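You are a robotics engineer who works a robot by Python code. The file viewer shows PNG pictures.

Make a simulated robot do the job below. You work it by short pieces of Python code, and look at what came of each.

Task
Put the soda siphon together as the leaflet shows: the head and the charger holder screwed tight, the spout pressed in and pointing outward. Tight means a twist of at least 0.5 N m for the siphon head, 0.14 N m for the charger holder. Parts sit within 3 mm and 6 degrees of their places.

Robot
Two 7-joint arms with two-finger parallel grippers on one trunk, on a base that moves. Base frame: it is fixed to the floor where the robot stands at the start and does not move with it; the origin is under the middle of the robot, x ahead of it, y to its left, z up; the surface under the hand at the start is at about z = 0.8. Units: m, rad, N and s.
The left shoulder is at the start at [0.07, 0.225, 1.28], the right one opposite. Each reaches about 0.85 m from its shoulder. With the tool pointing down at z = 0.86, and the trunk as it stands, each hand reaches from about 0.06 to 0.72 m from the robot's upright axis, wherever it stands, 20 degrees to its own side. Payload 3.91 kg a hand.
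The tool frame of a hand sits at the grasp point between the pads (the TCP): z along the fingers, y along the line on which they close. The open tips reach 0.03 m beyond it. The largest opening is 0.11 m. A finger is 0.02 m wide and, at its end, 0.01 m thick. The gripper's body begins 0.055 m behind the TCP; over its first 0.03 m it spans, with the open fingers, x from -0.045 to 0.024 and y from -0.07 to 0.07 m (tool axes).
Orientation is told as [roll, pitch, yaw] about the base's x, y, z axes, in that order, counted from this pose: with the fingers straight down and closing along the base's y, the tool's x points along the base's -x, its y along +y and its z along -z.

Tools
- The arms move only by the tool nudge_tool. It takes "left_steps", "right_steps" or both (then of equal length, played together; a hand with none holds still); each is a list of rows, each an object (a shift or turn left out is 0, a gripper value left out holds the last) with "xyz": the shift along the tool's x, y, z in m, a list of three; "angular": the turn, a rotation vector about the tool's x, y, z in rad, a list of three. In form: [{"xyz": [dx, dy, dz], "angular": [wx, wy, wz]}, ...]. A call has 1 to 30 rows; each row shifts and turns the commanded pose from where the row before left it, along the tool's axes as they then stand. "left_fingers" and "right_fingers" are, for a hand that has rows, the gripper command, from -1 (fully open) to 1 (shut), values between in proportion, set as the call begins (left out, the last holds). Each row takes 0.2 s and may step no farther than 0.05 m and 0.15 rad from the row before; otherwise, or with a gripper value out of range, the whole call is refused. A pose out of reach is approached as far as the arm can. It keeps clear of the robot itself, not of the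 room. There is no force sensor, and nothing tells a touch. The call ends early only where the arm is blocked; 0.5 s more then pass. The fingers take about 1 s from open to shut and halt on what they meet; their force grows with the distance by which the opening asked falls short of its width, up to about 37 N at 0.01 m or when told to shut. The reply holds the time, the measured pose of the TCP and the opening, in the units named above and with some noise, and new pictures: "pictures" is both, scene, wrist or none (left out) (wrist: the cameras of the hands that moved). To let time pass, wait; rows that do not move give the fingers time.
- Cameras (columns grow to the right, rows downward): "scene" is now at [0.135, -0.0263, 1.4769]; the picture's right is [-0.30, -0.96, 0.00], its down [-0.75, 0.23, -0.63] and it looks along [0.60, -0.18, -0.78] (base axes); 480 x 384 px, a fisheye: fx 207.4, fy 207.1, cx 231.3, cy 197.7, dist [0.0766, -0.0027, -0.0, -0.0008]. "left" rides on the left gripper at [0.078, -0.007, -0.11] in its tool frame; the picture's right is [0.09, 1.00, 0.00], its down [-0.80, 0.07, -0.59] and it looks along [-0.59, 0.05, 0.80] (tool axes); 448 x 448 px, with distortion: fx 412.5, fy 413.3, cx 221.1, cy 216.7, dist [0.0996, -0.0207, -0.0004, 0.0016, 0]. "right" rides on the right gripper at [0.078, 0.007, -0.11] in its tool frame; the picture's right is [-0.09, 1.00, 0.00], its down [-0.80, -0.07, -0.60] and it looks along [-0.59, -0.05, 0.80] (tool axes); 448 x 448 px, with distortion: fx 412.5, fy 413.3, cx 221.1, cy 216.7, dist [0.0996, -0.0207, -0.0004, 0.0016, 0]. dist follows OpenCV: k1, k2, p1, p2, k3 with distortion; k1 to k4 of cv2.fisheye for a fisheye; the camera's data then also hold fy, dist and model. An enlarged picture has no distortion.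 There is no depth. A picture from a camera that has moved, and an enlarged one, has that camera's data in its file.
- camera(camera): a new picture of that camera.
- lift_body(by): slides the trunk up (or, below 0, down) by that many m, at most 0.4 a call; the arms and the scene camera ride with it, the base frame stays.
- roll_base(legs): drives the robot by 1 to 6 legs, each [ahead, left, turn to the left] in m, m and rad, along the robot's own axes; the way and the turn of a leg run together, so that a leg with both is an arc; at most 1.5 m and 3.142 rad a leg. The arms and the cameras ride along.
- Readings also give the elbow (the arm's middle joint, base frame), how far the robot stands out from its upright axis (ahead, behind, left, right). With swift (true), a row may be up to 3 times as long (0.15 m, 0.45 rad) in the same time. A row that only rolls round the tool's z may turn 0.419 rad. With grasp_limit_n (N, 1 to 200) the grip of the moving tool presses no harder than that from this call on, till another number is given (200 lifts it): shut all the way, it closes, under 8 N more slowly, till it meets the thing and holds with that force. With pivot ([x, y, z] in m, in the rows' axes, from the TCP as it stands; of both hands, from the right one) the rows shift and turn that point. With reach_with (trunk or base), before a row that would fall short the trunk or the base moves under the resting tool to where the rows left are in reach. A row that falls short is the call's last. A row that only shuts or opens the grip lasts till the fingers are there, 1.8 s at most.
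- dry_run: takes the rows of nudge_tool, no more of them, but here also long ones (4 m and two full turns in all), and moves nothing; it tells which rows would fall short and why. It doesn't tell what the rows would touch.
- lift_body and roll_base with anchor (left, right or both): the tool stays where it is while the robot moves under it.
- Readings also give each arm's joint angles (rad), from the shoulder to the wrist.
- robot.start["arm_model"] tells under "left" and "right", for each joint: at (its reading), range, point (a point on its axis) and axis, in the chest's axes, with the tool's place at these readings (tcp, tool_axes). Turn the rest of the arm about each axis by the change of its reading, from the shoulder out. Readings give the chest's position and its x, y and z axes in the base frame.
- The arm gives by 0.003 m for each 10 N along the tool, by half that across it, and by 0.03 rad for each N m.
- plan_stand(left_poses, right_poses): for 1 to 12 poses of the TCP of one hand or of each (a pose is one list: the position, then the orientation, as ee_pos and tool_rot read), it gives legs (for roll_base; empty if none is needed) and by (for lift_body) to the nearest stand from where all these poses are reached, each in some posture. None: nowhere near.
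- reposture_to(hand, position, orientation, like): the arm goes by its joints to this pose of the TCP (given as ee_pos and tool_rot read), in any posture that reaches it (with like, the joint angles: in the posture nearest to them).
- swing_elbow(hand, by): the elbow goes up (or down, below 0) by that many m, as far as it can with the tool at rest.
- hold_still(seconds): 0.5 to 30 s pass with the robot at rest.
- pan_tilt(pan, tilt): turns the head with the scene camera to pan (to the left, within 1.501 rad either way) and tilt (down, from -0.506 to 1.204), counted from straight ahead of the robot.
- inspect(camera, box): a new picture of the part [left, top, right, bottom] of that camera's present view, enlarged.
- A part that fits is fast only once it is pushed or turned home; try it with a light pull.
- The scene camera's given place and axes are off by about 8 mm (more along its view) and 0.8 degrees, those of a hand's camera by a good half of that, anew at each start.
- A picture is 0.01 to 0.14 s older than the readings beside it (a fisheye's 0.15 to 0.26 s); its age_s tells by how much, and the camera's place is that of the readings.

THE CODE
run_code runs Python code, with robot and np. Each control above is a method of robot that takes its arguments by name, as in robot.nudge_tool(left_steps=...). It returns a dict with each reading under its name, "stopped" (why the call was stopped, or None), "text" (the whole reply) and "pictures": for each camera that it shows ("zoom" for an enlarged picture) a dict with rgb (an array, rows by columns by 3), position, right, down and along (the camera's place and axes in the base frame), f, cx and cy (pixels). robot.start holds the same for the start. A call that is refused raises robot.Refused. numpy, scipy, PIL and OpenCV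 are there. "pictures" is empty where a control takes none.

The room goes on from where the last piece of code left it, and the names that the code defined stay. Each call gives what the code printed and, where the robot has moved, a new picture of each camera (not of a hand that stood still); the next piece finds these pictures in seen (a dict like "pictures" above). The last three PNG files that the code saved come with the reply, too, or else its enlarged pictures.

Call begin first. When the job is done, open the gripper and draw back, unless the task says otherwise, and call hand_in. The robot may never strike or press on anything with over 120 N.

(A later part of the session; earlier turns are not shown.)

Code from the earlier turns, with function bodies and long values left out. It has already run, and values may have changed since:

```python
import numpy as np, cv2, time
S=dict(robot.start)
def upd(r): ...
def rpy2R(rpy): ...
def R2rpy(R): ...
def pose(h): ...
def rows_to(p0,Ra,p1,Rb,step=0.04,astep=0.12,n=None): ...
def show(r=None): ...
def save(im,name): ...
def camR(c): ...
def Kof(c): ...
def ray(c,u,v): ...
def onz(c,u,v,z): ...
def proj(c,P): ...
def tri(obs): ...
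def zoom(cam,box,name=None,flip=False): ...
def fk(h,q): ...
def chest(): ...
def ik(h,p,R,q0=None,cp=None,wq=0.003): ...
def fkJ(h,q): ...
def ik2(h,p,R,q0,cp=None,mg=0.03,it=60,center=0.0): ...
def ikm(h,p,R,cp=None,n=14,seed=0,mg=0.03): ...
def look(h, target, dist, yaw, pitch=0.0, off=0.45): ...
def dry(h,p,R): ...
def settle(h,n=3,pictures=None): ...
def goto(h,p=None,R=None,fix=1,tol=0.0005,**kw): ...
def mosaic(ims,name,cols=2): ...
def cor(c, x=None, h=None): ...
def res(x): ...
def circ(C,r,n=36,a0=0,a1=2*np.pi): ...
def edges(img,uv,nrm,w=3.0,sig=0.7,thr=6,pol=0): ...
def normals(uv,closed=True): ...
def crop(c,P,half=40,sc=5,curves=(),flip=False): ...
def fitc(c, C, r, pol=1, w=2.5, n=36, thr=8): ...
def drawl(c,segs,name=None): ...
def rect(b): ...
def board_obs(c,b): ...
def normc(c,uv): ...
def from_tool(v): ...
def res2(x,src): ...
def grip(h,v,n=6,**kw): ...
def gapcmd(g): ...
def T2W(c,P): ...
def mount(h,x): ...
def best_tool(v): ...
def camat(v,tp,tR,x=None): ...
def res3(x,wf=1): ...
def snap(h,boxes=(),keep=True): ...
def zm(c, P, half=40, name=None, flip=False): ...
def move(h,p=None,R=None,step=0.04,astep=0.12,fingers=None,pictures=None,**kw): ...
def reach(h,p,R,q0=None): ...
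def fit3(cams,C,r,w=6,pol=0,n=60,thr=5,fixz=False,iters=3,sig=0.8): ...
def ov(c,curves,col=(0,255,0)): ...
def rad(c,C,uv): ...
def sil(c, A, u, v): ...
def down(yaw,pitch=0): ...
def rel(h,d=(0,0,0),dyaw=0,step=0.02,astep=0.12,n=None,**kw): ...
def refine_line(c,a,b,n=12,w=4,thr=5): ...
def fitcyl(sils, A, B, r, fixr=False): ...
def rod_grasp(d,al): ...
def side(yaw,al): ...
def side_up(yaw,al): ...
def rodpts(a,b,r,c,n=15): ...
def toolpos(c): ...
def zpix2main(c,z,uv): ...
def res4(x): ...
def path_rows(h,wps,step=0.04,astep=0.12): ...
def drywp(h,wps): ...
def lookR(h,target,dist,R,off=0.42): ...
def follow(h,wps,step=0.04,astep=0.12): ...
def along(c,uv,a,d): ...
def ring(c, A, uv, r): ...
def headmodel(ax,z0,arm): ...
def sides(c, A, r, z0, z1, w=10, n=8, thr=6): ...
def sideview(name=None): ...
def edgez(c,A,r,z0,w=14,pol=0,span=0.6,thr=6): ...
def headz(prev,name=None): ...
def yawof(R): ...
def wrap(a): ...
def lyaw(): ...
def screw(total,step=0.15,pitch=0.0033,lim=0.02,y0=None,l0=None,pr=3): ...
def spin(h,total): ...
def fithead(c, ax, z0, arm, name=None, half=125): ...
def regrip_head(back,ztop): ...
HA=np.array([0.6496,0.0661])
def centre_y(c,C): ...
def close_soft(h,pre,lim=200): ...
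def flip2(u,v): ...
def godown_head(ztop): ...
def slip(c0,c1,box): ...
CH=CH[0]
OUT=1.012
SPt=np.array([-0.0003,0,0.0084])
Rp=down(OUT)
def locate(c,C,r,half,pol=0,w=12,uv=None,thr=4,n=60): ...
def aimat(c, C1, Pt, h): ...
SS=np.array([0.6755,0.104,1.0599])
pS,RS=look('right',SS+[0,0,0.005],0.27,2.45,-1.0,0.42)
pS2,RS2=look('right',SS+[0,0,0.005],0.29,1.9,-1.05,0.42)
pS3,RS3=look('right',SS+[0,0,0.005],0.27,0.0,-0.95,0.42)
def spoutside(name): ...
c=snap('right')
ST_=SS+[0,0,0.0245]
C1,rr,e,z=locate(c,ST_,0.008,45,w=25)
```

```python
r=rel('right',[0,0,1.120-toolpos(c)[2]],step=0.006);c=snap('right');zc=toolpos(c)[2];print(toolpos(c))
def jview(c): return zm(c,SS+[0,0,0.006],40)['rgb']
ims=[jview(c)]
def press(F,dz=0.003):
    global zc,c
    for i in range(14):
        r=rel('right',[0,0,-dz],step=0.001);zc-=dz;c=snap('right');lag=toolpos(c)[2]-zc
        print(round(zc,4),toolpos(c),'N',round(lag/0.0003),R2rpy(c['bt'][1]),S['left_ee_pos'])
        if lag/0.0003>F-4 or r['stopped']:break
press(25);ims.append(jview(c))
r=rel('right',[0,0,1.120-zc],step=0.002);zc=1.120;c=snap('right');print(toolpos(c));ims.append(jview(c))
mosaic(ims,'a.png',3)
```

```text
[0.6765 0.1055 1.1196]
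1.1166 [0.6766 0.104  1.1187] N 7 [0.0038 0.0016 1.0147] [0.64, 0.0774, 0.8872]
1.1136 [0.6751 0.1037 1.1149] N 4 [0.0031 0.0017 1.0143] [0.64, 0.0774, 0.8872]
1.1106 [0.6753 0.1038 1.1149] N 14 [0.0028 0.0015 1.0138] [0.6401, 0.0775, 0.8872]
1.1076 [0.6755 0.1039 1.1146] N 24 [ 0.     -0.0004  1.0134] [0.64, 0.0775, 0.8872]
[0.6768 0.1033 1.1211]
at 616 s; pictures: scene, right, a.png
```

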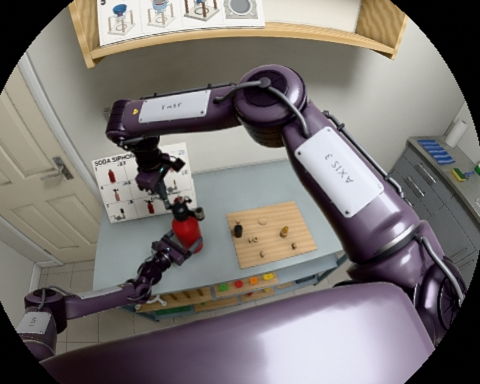

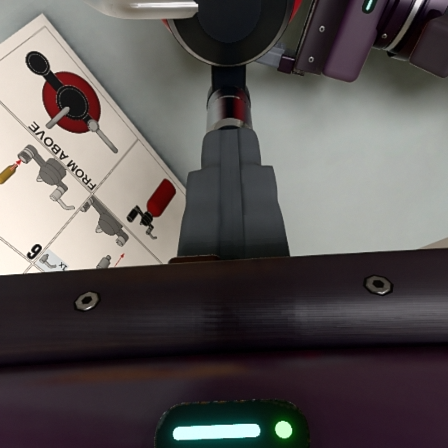

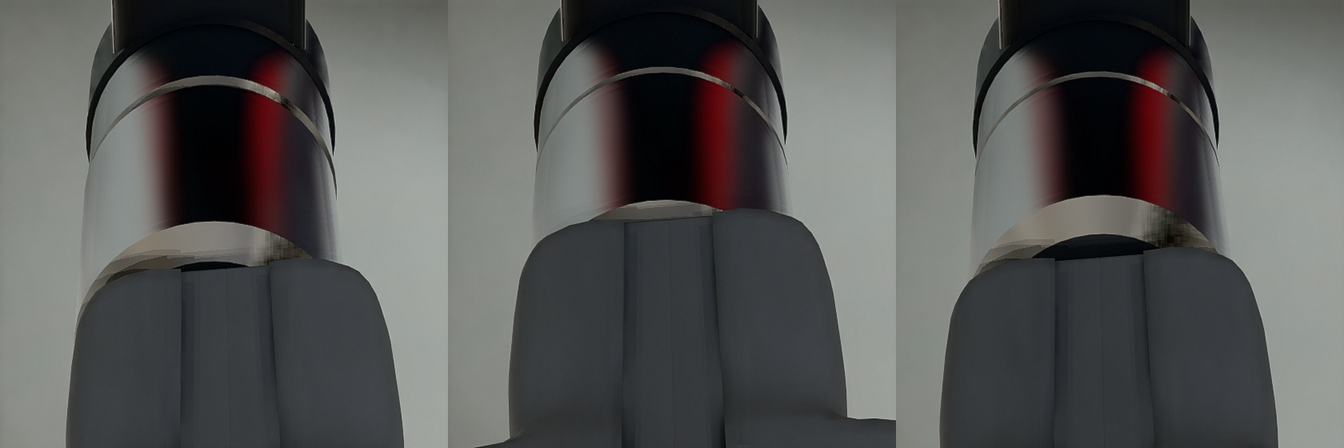

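```python
grip('right',gapcmd(0.034),6);c=snap('right')
C1,rr,e,z=locate(c,SS+[0,0,0.0248],0.008,45,w=12);print(C1,rr,e,aimat(c,C1,SPt,0))
save(cv2.resize(ov(z,[circ(C1,0.008),circ(SS,0.0099)]),None,fx=2,fy=2),'a.png')
assert np.linalg.norm(aimat(c,C1,SPt,0)[:2])<0.003
r=rel('right',aimat(c,C1,SPt,0.003),step=0.006);c=snap('right')
C1,rr,e,z=locate(c,C1,0.008,45,w=12);print(C1,rr,e,c['bt'][1].T@(C1-toolpos(c)))
save(cv2.resize(ov(z,[circ(C1,0.008)]),None,fx=2,fy=2),'b.png')
```

```text
[0.6766 0.1037 1.0847] 0.008518335144408503 1.1227501609532367 [-0.0006  0.0001 -0.0283]
[0.6764 0.1036 1.0847] 0.007913378817825993 0.09694782480798315 [ 0.0002 -0.0025  0.0134]
at 621 s; pictures: scene, right, a.png, b.png
```

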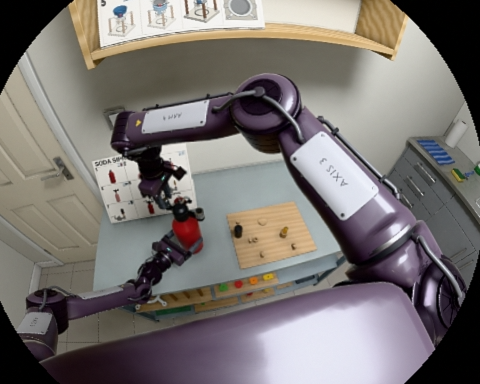

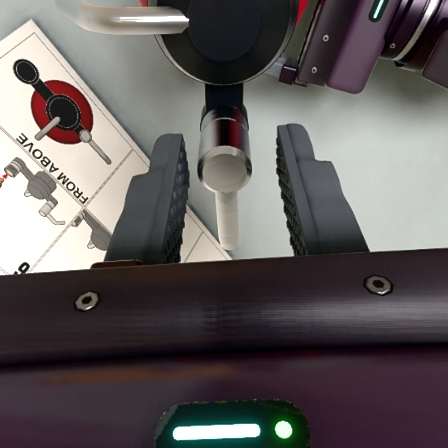

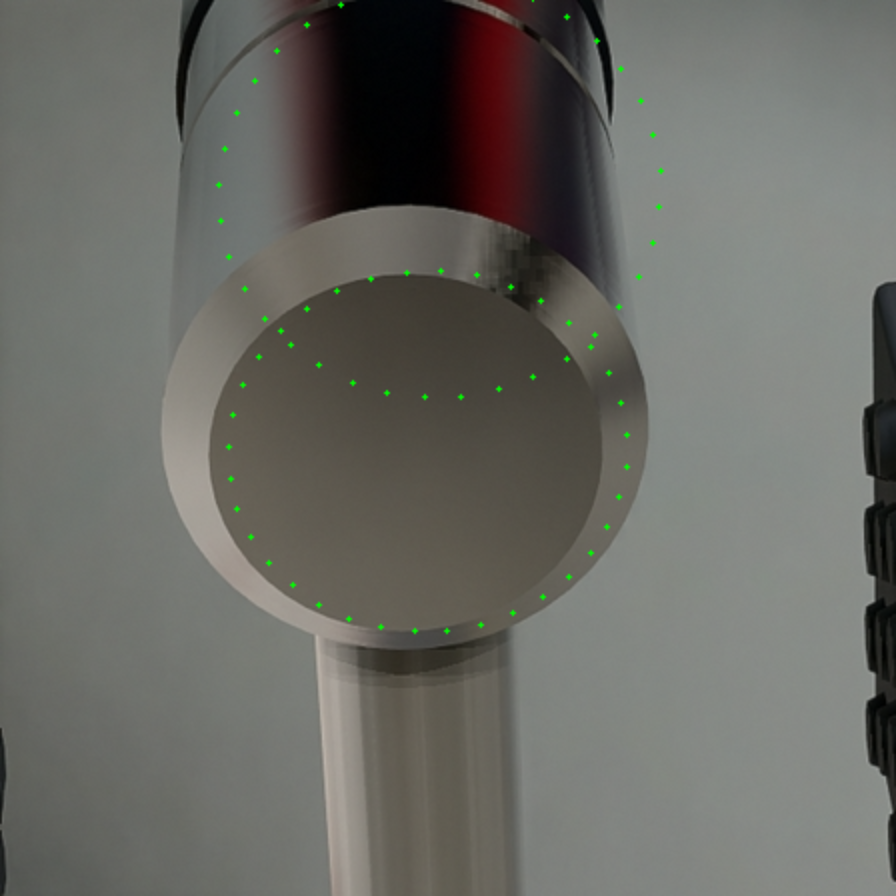

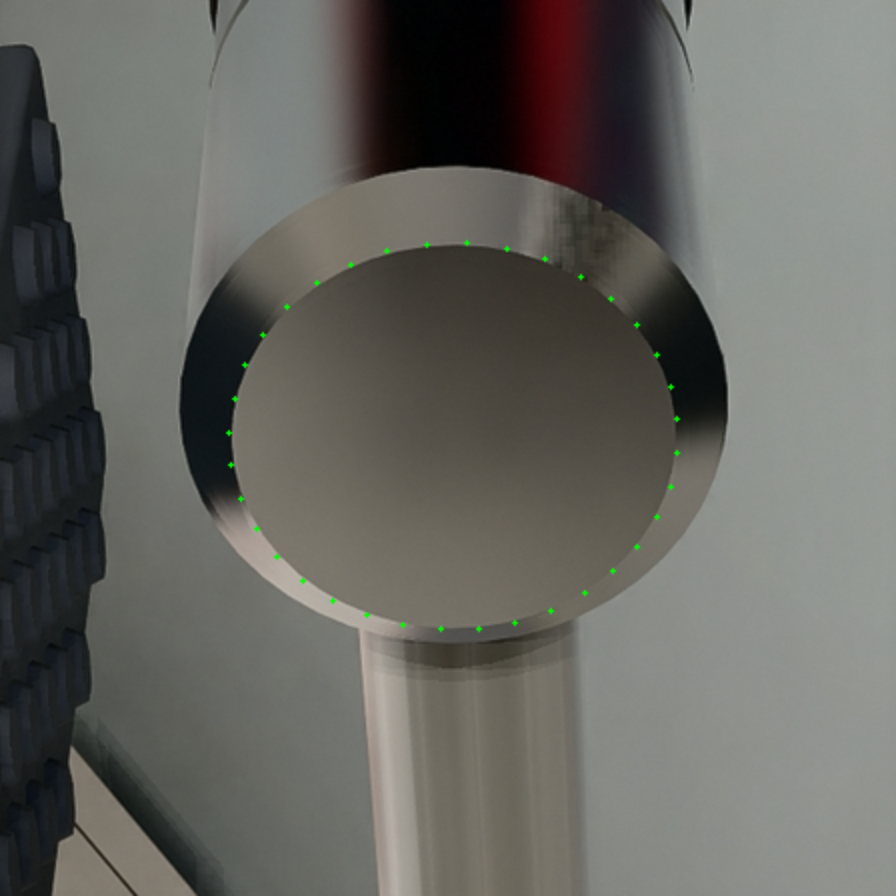

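```python
def centre_on(C1,r_,half,tol=0.0003,w=12,xw=0.0):
    global c
    for i in range(4):
        C1,rr,e,z=locate(c,C1,r_,half,w=w);o=c['bt'][1].T@(C1-toolpos(c));print('off',o,round(rr,4),round(e,2))
        if abs(o[1])<tol or abs(o[1])>0.005:break
        rel('right',c['bt'][1]@np.array([xw*o[0],0.85*o[1],0]));c=snap('right')
    return C1,o
C1,o=centre_on(C1,0.008,45,w=25)
def jv2(c): return zm(c,toolpos(c)-[0,0,0.028],55)['rgb']
ims=[jv2(c)]
print(grip('right',gapcmd(0.025),4));print(grip('right',1,14,grasp_limit_n=2));print(grip('right',1,5));c=snap('right');ims.append(jv2(c));print(toolpos(c))
r=rel('right',[0,0,0.003],step=0.0006);c=snap('right');ims.append(jv2(c));print(toolpos(c),S['right_finger_gap'])
r=rel('right',[0,0,0.003],step=0.0006);c=snap('right');ims.append(jv2(c));print(toolpos(c),S['right_finger_gap'])
mosaic(ims,'a.png',2)
```

```text
off [ 0.0002 -0.0025  0.0134] 0.0079 0.09
off [-0.001   0.0001  0.0123] 0.0079 0.1
0.025
0.0189
0.0189
[0.6756 0.102  1.0969]
[0.6772 0.1022 1.0986] 0.019
[0.677  0.1021 1.1011] 0.0194
at 632 s; pictures: scene, right, a.png
```

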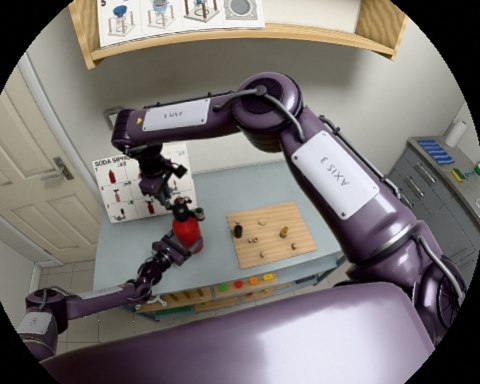

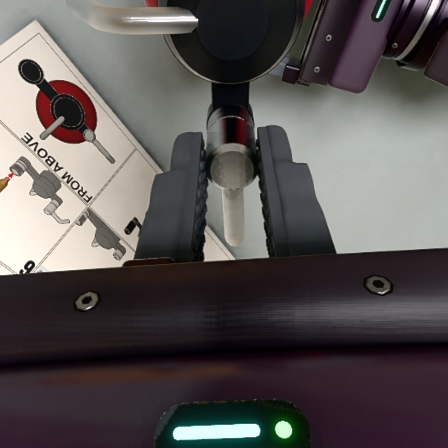

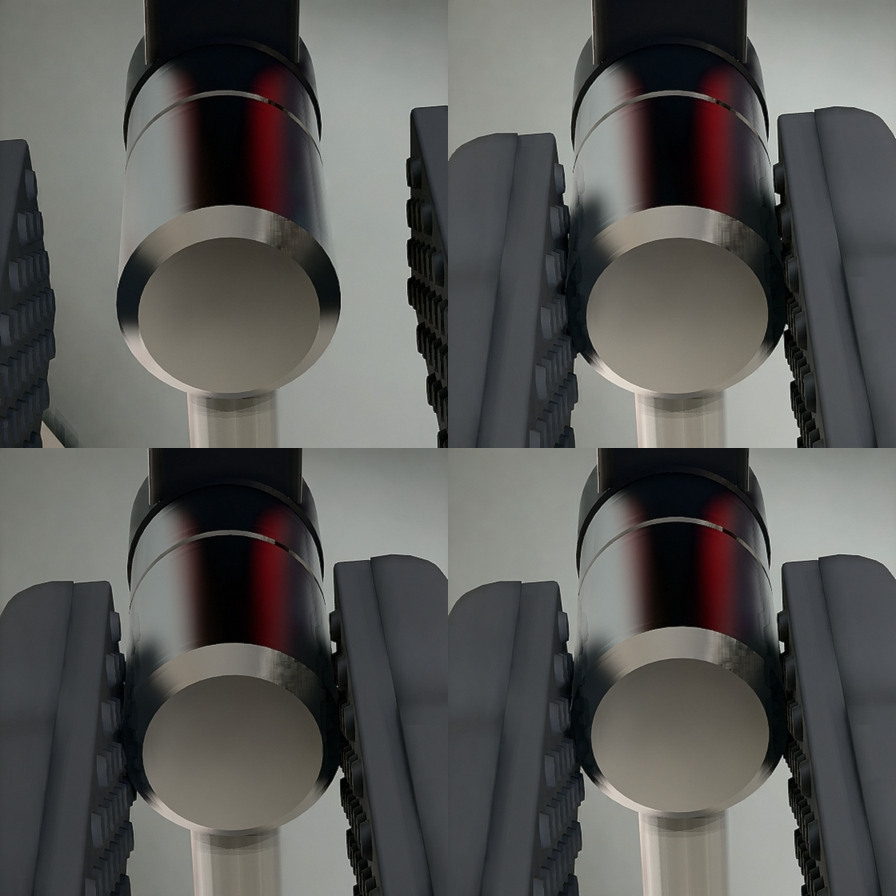

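```python
grip('right',gapcmd(0.036),6,grasp_limit_n=200);c=snap('right');ims=[jview(c)]
r=rel('right',[0,0,1.122-toolpos(c)[2]],step=0.006);grip('right',1,6);c=snap('right');zc=toolpos(c)[2];print(toolpos(c));ims.append(jview(c))
press(22)
r=rel('right',[0,0,1.122-zc],step=0.002);c=snap('right');ims.append(jview(c))
r=rel('right',[0,0,0.04],step=0.01,right_fingers=-1);grip('right',-1,3)
p,R=look('right',SS+[0.005,0.008,0.01],0.26,1.0,0.2,0.42);print(reach('right',p,R));r=move('right',p,R);c=snap('right')
z=zm(c,SS+[0,0,0.01],140)
e_=np.array([np.cos(OUT),np.sin(OUT),0])
save(cv2.resize(ov(z,[np.linspace(SS+[0,0,0.016],SS+[0,0,0.016]+0.04*e_,10),np.linspace(SS-[0,0,0.012]-0.12*e_,SS-[0,0,0.012]-0.01*e_,20)]),None,fx=2,fy=2),'b.png')
mosaic(ims,'a.png',3)
```

```text
[0.6791 0.1019 1.1204]
1.1174 [0.678  0.1026 1.118 ] N 2 [-0.0022  0.0029  1.0146] [0.6401, 0.0776, 0.8872]
1.1144 [0.6776 0.1022 1.1158] N 5 [-0.001   0.0028  1.0142] [0.6401, 0.0776, 0.8872]
1.1114 [0.6767 0.1035 1.1142] N 9 [-0.0011  0.0017  1.0137] [0.6401, 0.0776, 0.8872]
1.1084 [0.6767 0.1035 1.1142] N 19 [-0.0013  0.0011  1.0135] [0.6401, 0.0776, 0.8872]
(np.float64(0.0192), array([ 2.21, -0.39, -2.52,  1.01, -0.86,  1.16,  2.03]))
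SHORT [ 0.0004 -0.0042 -0.0268] 0.1301880600215134 ["right hand out of reach, approached as far as the arm can: row 1 (row 1: the arm would meet the robot's body; short by 0.006 m and 0.035 rad)"]
at 650 s; pictures: scene, right, b.png, a.png
```

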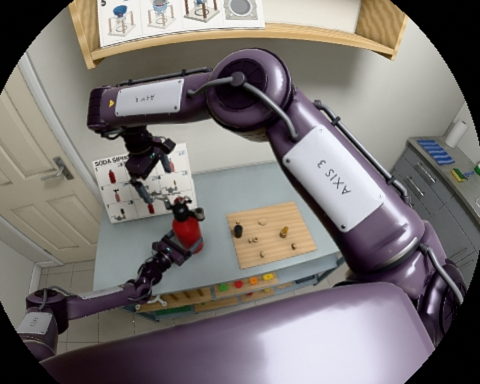

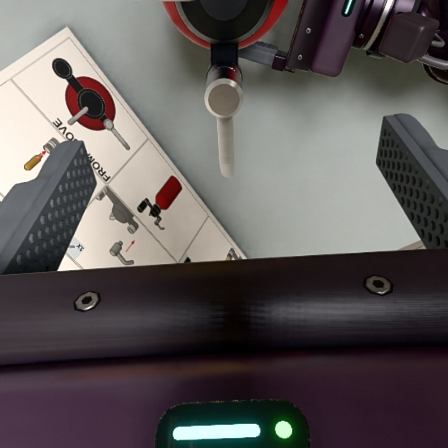

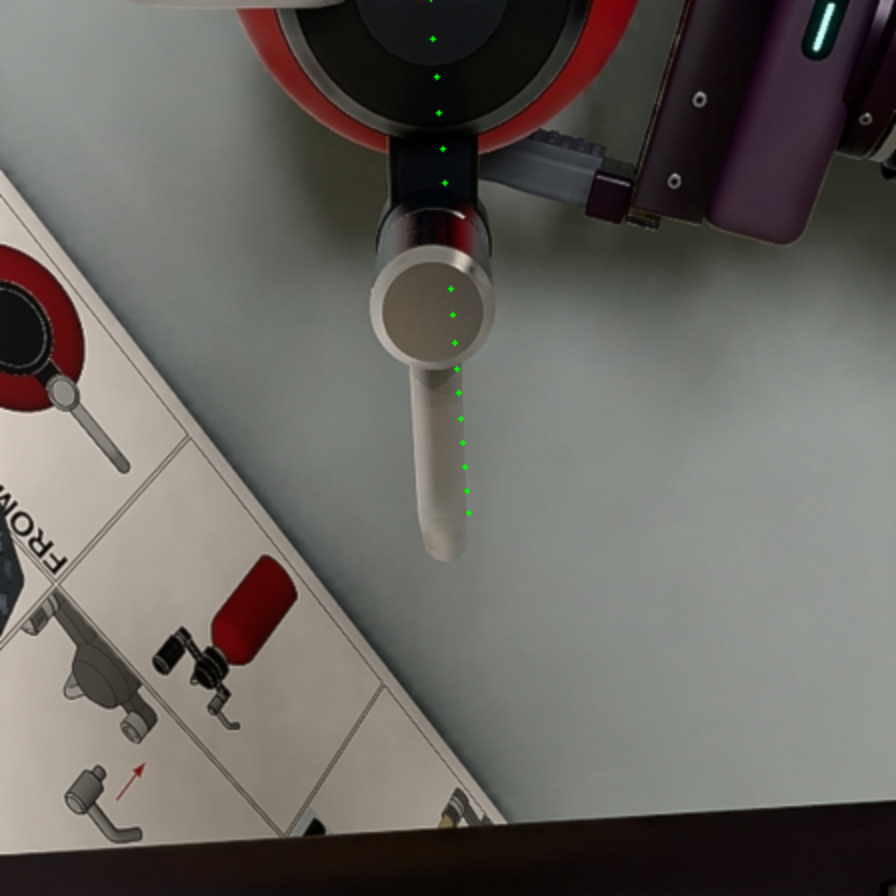

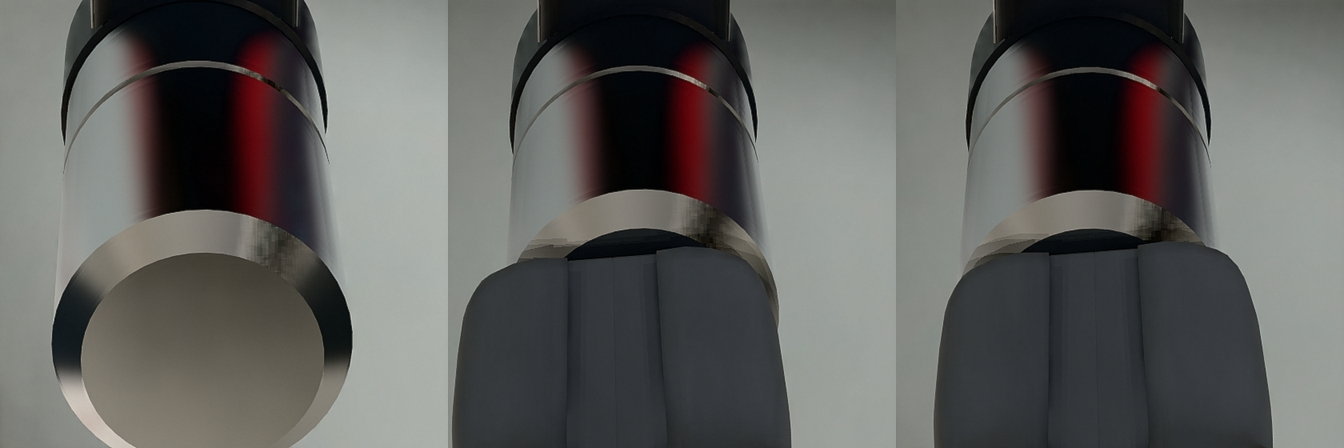

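```python
p,R=look('right',np.r_[HA,1.065]+[0.005,0.008,0],0.29,2.58,0.0,0.42);print(p,reach('right',p,R))
print(follow('right',[([0.66,0.07,1.18],down(1.3)),(p,R)]))
c=snap('right');cTop=c;z=zm(c,np.r_[HA,1.065]+[0.005,0.008,0],160);zTop=z
save(cv2.resize(z['rgb'],None,fx=2,fy=2,interpolation=cv2.INTER_CUBIC),'b.png')
move('right',[0.60,-0.16,1.15],down(2.0))
CV=[];ims=[]
for yaw,pt,d in[(2.6,0.0,0.26),(1.0,0.1,0.26),(0.3,-0.5,0.30)]:
    p,R=look('right',CH-[0,0,0.015],d,yaw,pt,0.42);print(p,reach('right',p,R))
    r=move('right',p,R);c=snap('right');CV.append(c);c['z']=zm(c,CH-[0,0,0.02],55);ims+=[c['rgb'],c['z']['rgb']]
    if r['err']>0.008:break
mosaic(ims[0::2]+ims[1::2],'a.png',3);show()
```

```text
[0.6861 0.0488 1.2196] (np.float64(0.0), array([ 2.28, -0.13, -2.42,  1.24, -0.85,  0.95,  0.41]))
True
[ 0.5952 -0.3216  0.9843] (np.float64(0.0002), array([ 1.95,  0.9 , -2.55,  1.65, -0.89,  0.19, -0.34]))
[ 0.562  -0.3151  0.9865] (np.float64(0.0001), array([ 1.61,  1.06, -2.02,  1.7 , -1.25, -0.07,  1.2 ]))
[ 0.4595 -0.3342  0.9796] (np.float64(0.0001), array([ 1.5 ,  1.91, -2.15,  2.22, -0.5 , -0.26,  1.32]))
left [0.6396, 0.0763, 0.8873] [0.0, 1.423, 2.272] gap 0.093 q [0.737, 0.564, -1.906, 1.211, 0.744, 0.218, -2.007]
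right [0.46, -0.3324, 0.9789] [0.001, -0.499, 0.299] gap 0.1097 q [1.473, 1.901, -2.145, 2.229, -0.476, -0.272, 1.314]
t 665.6 stopped None
at 666 s; pictures: scene, right, b.png, a.png
```

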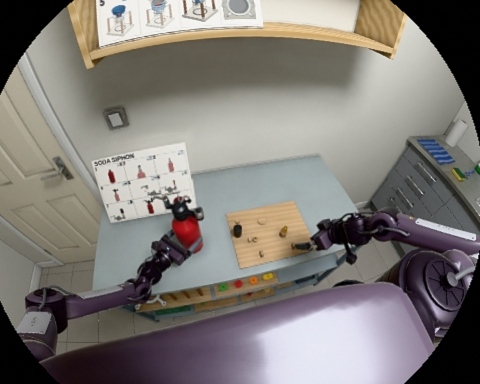

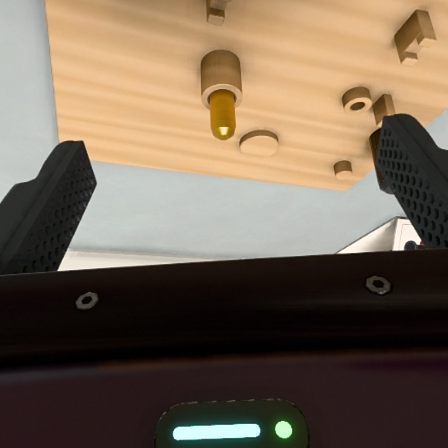

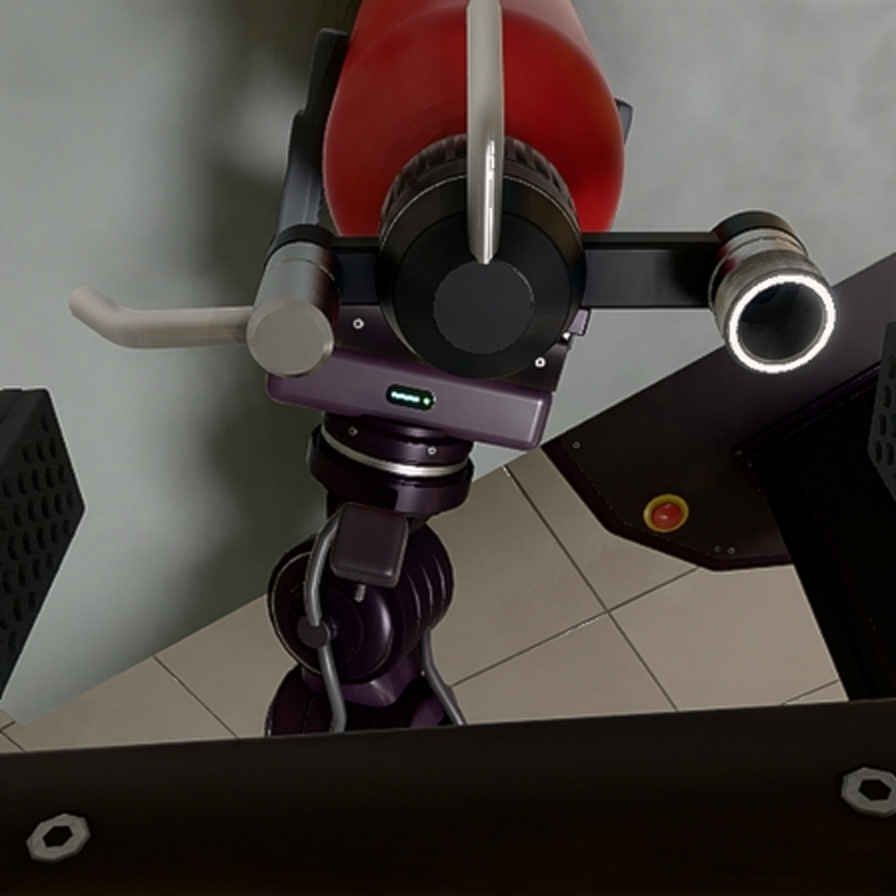

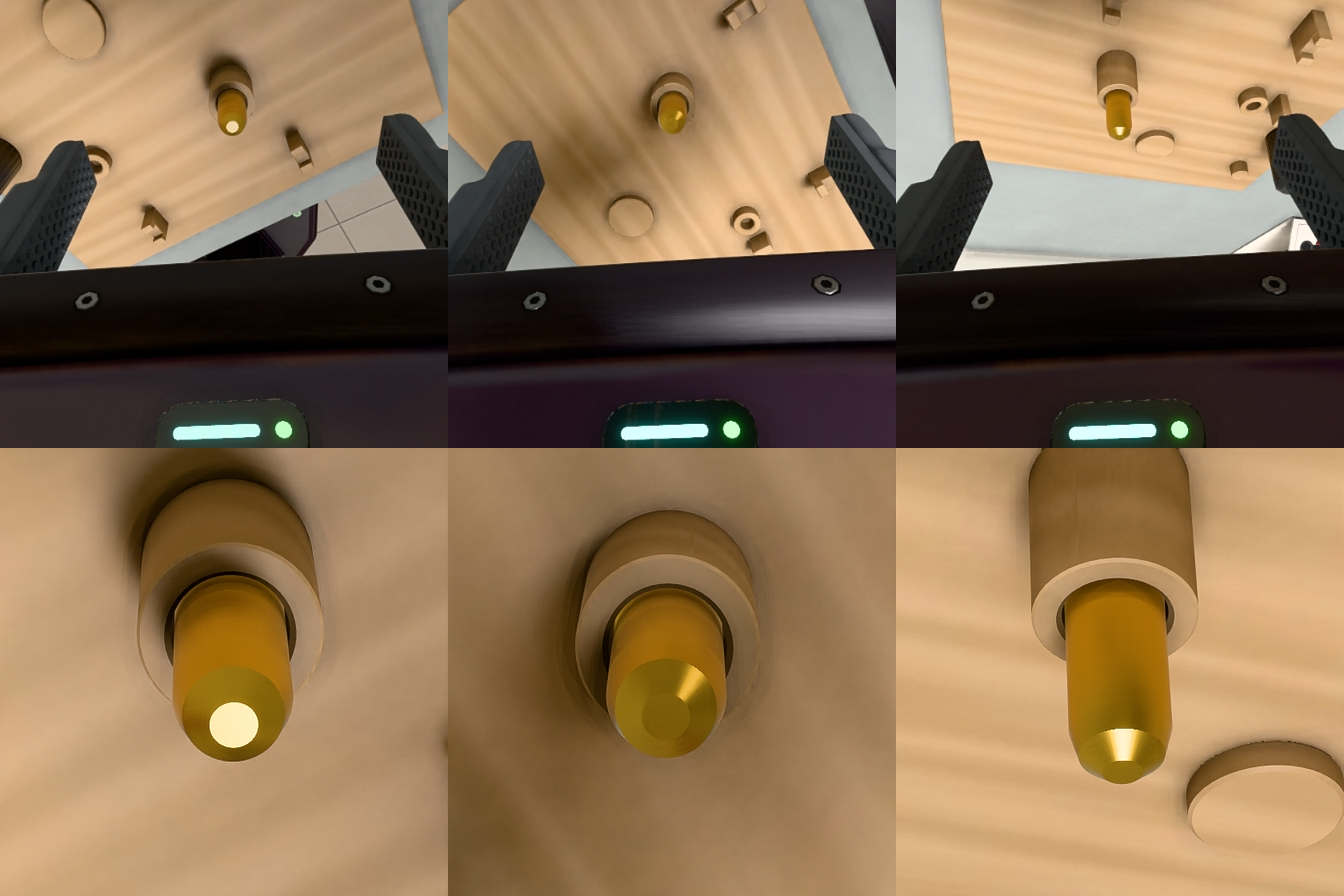

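```python
z=zTop
a=onz(z,289/2,340/2,1.0845);b=onz(z,781/2,322/2,1.0751);h=onz(z,485/2,306/2,1.0668);p1=onz(z,240/2,326/2,1.0765);p2=onz(z,135/2,329/2,1.0765)
print(a,b,h,'arm',np.arctan2(*(a-b)[[1,0]]),'pipe',np.arctan2(*(p2-p1)[[1,0]]),np.arctan2(*(p2-a)[[1,0]]))
CS=b.copy()
Z=[c['z'] for c in CV]
CT,e=tri([(Z[0],234,277),(Z[1],218,268),(Z[2],226,323)]);print('top',CT,e,rad(Z[0],CT,(209,277))/2+rad(Z[0],CT,(259,277))/2)
CU,e=tri([(Z[0],231,187),(Z[1],220,195),(Z[2],219,164)]);print('cup',CU,e)
print([sil(Z[2],CT,*uv) for uv in[(169,170),(272,170),(171,270),(276,270),(182,305),(270,305)]])
cl=snap('left');save(cl['rgb'],'a.png')
```

```text
[0.6775 0.1024 1.0845] [0.6087 0.0109 1.0751] [0.6507 0.0658 1.0668] arm 0.9257468095789777 pipe 0.9540286256611161 0.9478603055787169
top [ 0.5733 -0.3051  0.8734] [0.0005, 0.0005, 0.0003] 0.0035747237943377945
cup [ 0.573  -0.3052  0.8394] [0.0004, 0.0004, 0.0005]
[(-0.0085, 0.84), (0.0098, 0.8414), (-0.0088, 0.8618), (0.0094, 0.863), (-0.0071, 0.8692), (0.0079, 0.8702)]
at 666 s; pictures: scene, a.png
```

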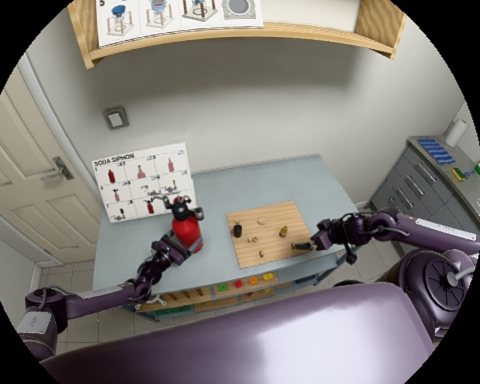

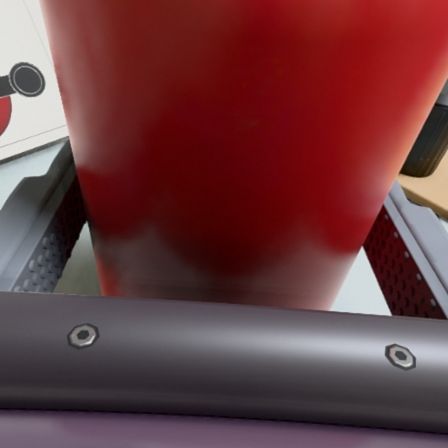

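```python
Rg=down(1.4);pg=np.r_[CT[:2],0.877]
r=move('right',[0.55,-0.31,1.0],down(0.9),fingers=gapcmd(0.04))
r=move('right',pg+[0,0,0.07],Rg);c=snap('right');print(toolpos(c)-pg)
r=rel('right',pg+[0,0,0.035]-toolpos(c),step=0.012);c=snap('right');print(toolpos(c)-pg,R2rpy(c['bt'][1]))
C1,rr,e,z=locate(c,CT,0.0036,35,w=25);print(C1,rr,e)
save(ov(z,[circ(C1,rr)]),'b.png')
assert np.linalg.norm(C1-CT)<0.003
pg=np.r_[(0.7*C1+0.3*CT)[:2],pg[2]]
r=rel('right',pg-toolpos(c),step=0.007);c=snap('right');print(toolpos(c)-pg,R2rpy(c['bt'][1]))
z=zm(c,CT-[0,0,0.012],75)
print(sides(z,np.r_[toolpos(c)[:2],1],0.009,0.845,0.86,w=20))
save(cv2.resize(ov(z,[circ(np.r_[toolpos(c)[:2],CT[2]],0.0036)]+rodpts(np.r_[toolpos(c)[:2],0.84],np.r_[toolpos(c)[:2],0.864],0.009,z)),None,fx=2,fy=2),'a.png')
```

```text
[-0.0012 -0.0025  0.0713]
[0.0012 0.0018 0.0356] [0.0039 0.002  1.4001]
[ 0.5729 -0.3054  0.8734] 0.0034526648205459795 0.05073427226746307
[-0.0019  0.0005  0.0004] [0.0041 0.0031 1.4005]
(np.float64(-0.0012), np.float64(0.0089))
at 674 s; pictures: scene, right, b.png, a.png
```

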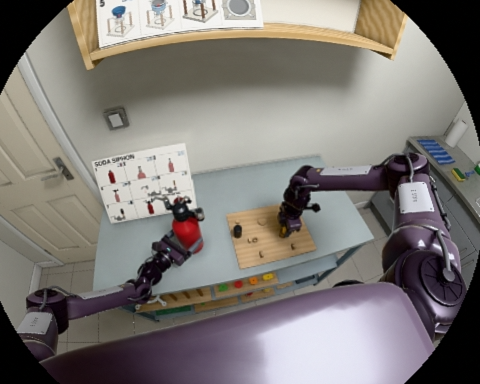

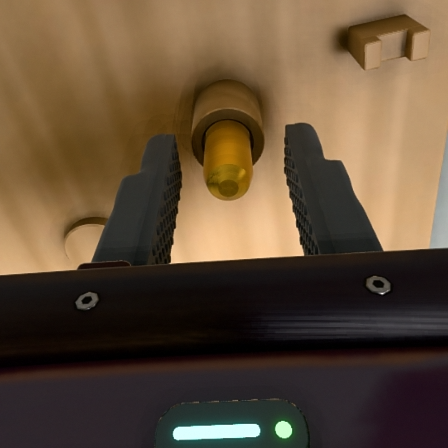

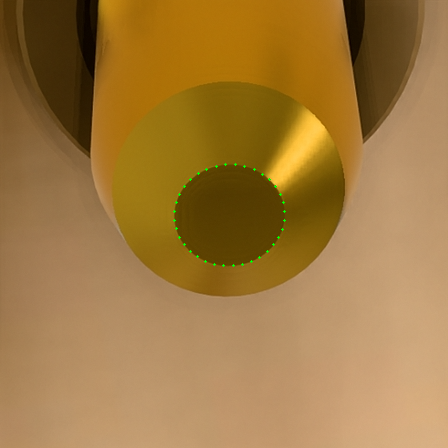

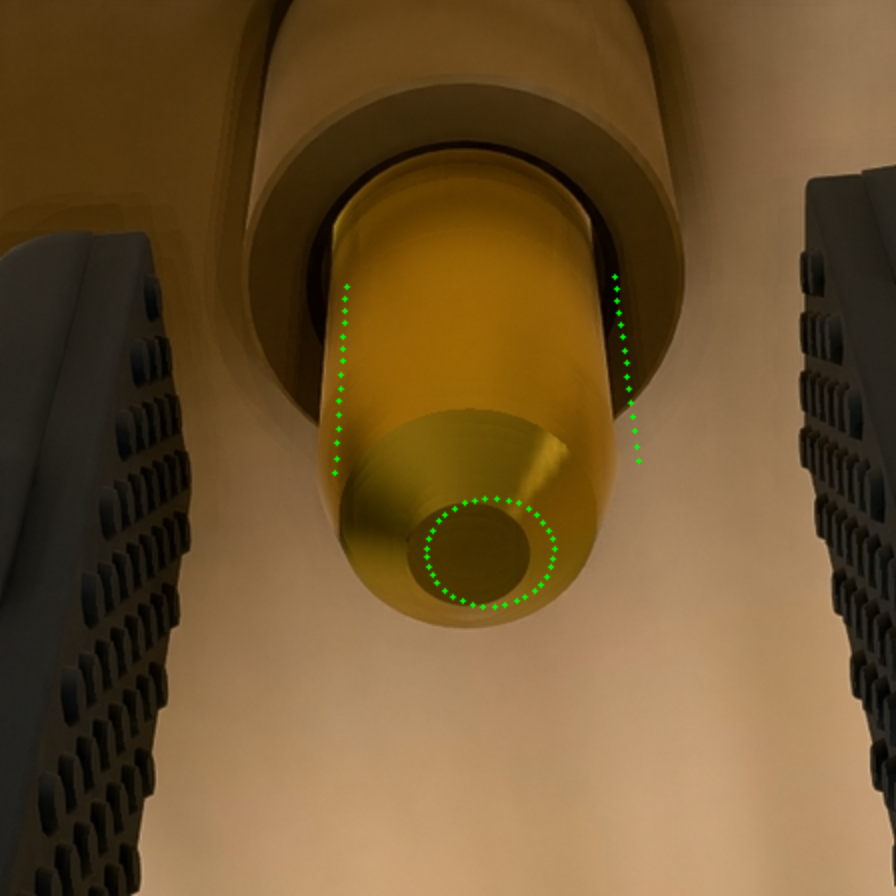

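```python
C1,o=centre_on(onz(z,469/2,553/2,CT[2]),0.0035,35,tol=0.0004,w=20)
close_soft('right',0.025,18)
c0=snap('right');C1,rr,e,z=locate(c0,C1,0.0035,35,w=15);CHt=c0['bt'][1].T@(C1-toolpos(c0));print(CHt,rr,e)
r=rel('right',[0,0,0.04],step=0.004)
r=rel('right',[0,0,0.03],step=0.01)
c=snap('right');show();CG0=c
print(slip(c0,c,(212,165,250,200)))
mosaic([c0['rgb'],c['rgb']],'a.png')
zs=zoom('scene',[262,200,312,250],'b.png')
```

```text
off [-0.0001 -0.0012  0.004 ] 0.0035 0.04
off [-0.0003 -0.      0.0038] 0.0035 0.05
[0.025, 0.016, 0.016]
[-0.0009 -0.0012  0.0033] 0.0037663348560183834 1.0514940188628263
left [0.6398, 0.0761, 0.8873] [0.0, 1.423, 2.27] gap 0.093 q [0.74, 0.572, -1.904, 1.227, 0.738, 0.215, -2.016]
right [0.5753, -0.306, 0.9468] [0.002, 0.0, 1.398] gap 0.0161 q [1.569, 1.052, -2.066, 1.662, -1.075, -0.045, 0.768]
t 684.5 stopped None
(0, 0, 0.83)
at 685 s; pictures: scene, right, a.png, b.png
```

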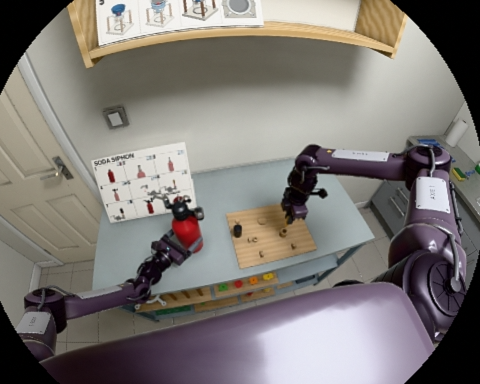

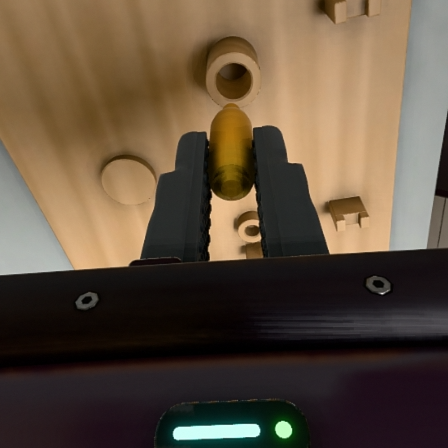

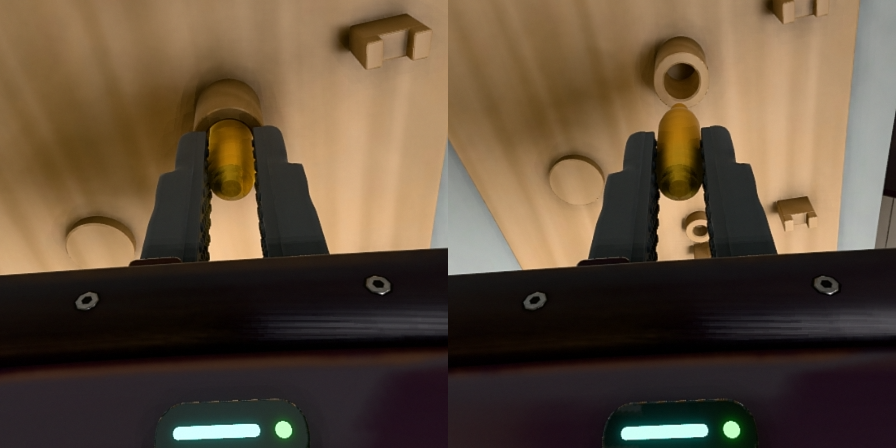

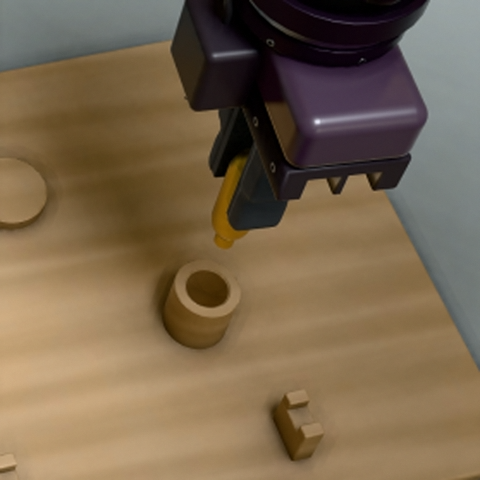

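```python
TIP=np.array([-0.0003,0,0.069]);Rp=down(1.4)
wps=[([0.58,-0.28,1.08],Rp),([0.60,-0.12,1.19],Rp),([CS[0],CS[1],1.19],Rp),([CS[0],CS[1],1.175],Rp)]
t=drywp('right',wps);print(t)
if 'every row' in t:print(follow('right',wps))
c=snap('right');print(toolpos(c)-CS,R2rpy(c['bt'][1]))
z=zm(c,CS+[0,0,0.012],55)
save(cv2.resize(ov(z,[circ(CS,0.011),circ(toolpos(c)+c['bt'][1]@TIP,0.0043,20)]),None,fx=2,fy=2),'a.png')
zs=zoom('scene',[175,185,220,230],'b.png')
```

```text
every row is in reach
True
[ 0.0007 -0.      0.1003] [-0.0009  0.0005  1.4037]
at 691 s; pictures: scene, right, a.png, b.png
```

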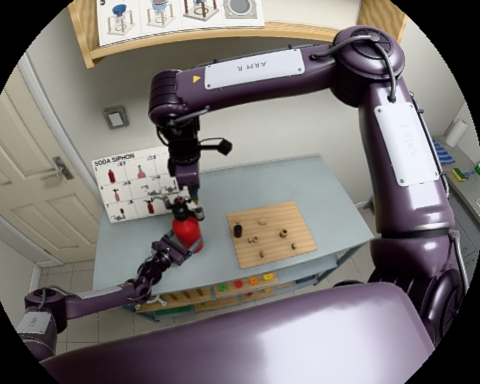

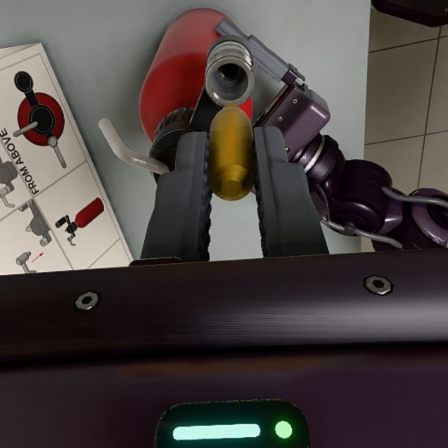

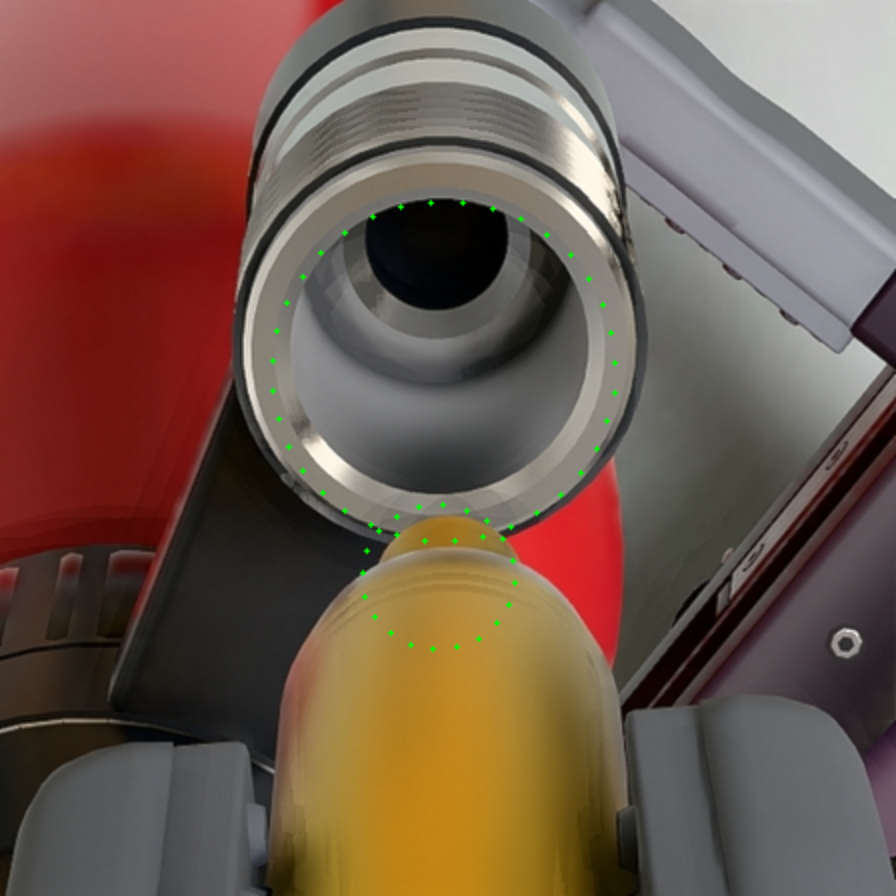

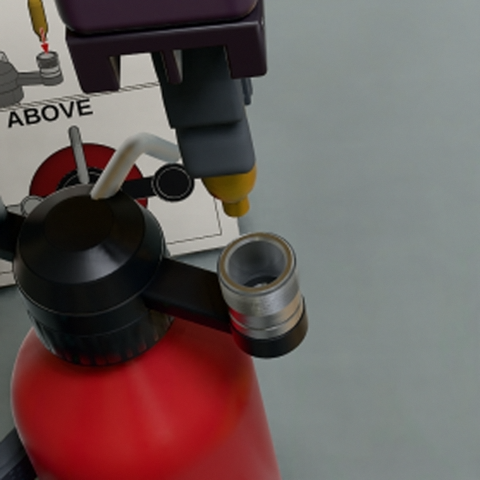

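```python
TIP=np.array([-0.0007,0.0006,0.069])
C1,rr,e=fit3([z],onz(z,440/2,353/2,CS[2]),0.011,w=3,fixz=True,thr=4);print(C1,rr,e,aimat(c,C1,TIP,0))
r=rel('right',aimat(c,C1,TIP,0.012),step=0.005);c=snap('right')
C1,rr,e,z=locate(c,C1,0.0133,55,w=12);print(C1,rr,e,aimat(c,C1,TIP,0))
save(cv2.resize(ov(z,[circ(C1,0.011),circ(C1,rr),circ(toolpos(c)+c['bt'][1]@TIP,0.0043,20)]),None,fx=2,fy=2),'a.png')
zs=zoom('scene',[180,190,216,226]);save(cv2.resize(zs['rgb'][120:360,120:360],None,fx=3.5,fy=3.5,interpolation=cv2.INTER_CUBIC),'b.png')
```

```text
[0.6086 0.0096 1.0751] 0.010538250609594504 0.08522342081860663 [-0.0003 -0.0021 -0.0313]
[0.6086 0.0097 1.0751] 0.012509216728799538 0.501211600231665 [ 0.0004 -0.0009 -0.0126]
at 692 s; pictures: scene, right, a.png, b.png
```

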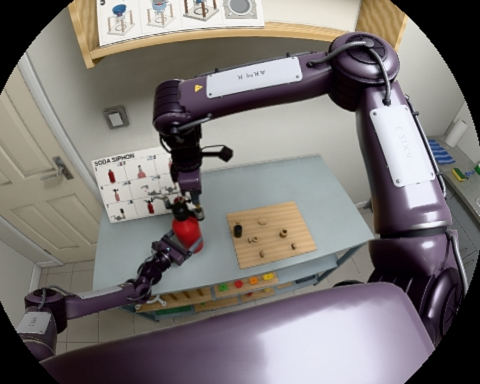

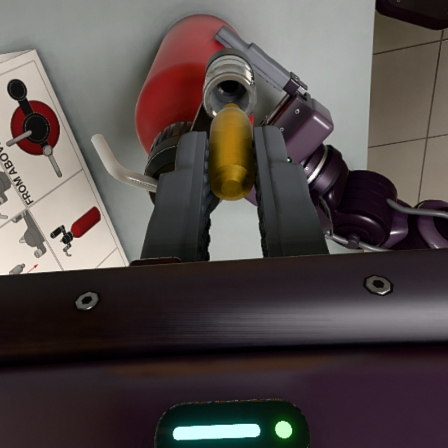

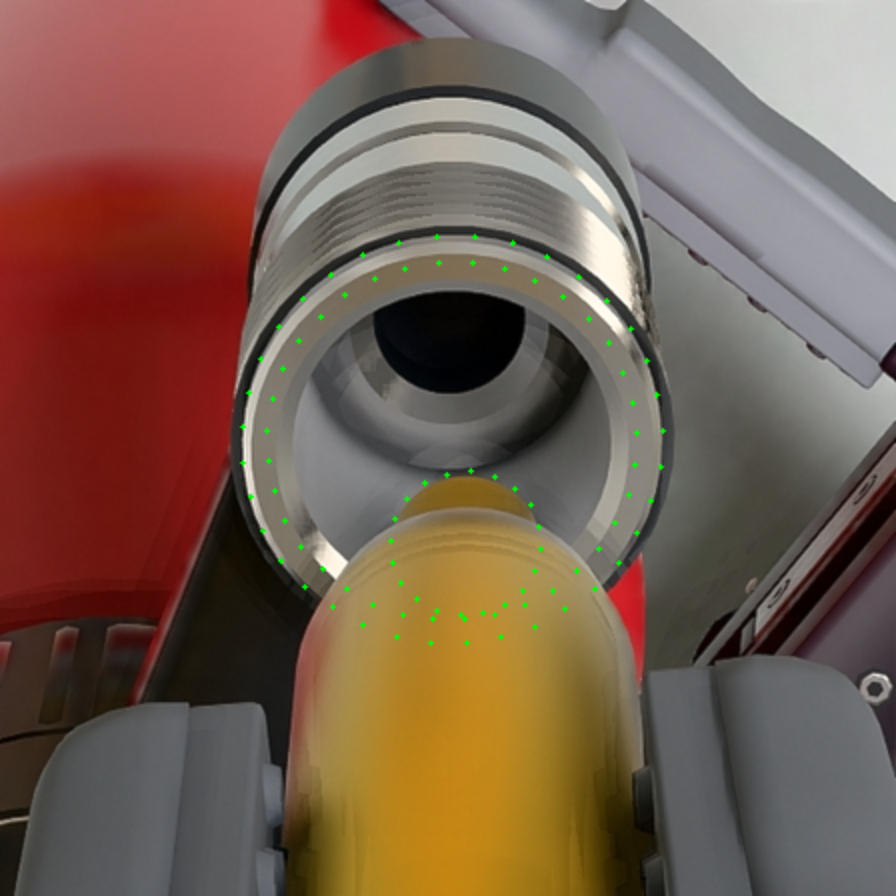

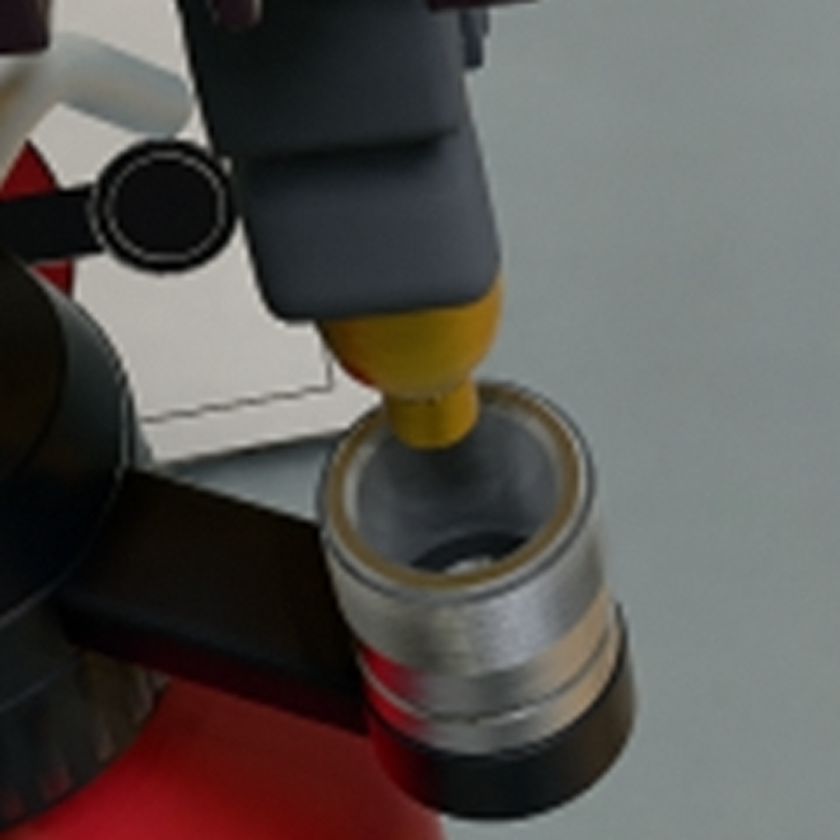

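```python
d=aimat(c,C1,TIP,0.0);r=rel('right',[d[0],d[1],d[2]-0.004],step=0.003);c=snap('right');zc=toolpos(c)[2];ims=[]
def zsc(): return cv2.resize(zoom('scene',[180,190,216,226])['rgb'][120:360,120:360],None,fx=1.8,fy=1.8,interpolation=cv2.INTER_CUBIC)
print(aimat(c,C1,TIP,0));ims.append(zsc())
for i in range(10):
    r=rel('right',[0,0,-0.003],step=0.001);zc-=0.003;c=snap('right');lag=toolpos(c)[2]-zc
    sl_=slip(CG0,c,(212,165,250,200))
    print('depth',round(CS[2]-(toolpos(c)[2]-0.069),4),'lag',round(lag,4),toolpos(c),R2rpy(c['bt'][1]),sl_);ims.append(zsc())
    if lag>0.0025 or abs(sl_[1])>2 or r['stopped']:break
mosaic(ims[:1]+ims[-5:],'a.png',3)
```

```text
[-0.0001  0.0001  0.0039]
depth 0.0078 lag -0.001 [0.6096 0.0092 1.1363] [-0.0009  0.001   1.404 ] (5, 0, 0.45)
depth 0.0102 lag -0.0003 [0.61   0.0095 1.1339] [-0.0009  0.0019  1.404 ] (4, -1, 0.43)
depth 0.0125 lag 0.0004 [0.6098 0.009  1.1316] [-0.0007  0.0002  1.4036] (4, -1, 0.44)
depth 0.0161 lag -0.0003 [0.6089 0.0084 1.128 ] [-0.0006  0.001   1.4039] (5, -1, 0.44)
depth 0.0187 lag 0.0002 [0.6095 0.0082 1.1254] [-0.0006 -0.0006  1.4037] (5, -1, 0.43)
depth 0.0221 lag -0.0003 [0.609  0.0081 1.122 ] [-0.0001  0.0008  1.4043] (5, -1, 0.41)
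depth 0.0249 lag -0.0001 [0.6088 0.0085 1.1192] [-0.0008 -0.      1.4038] (3, -2, 0.4)
depth 0.0277 lag 0.0002 [0.609  0.0088 1.1164] [-0.0003  0.0011  1.404 ] (2, -2, 0.42)
depth 0.0281 lag 0.0027 [0.6095 0.0083 1.116 ] [-0.0008  0.005   1.4046] (2, -2, 0.43)
at 707 s; pictures: scene, right, a.png
```

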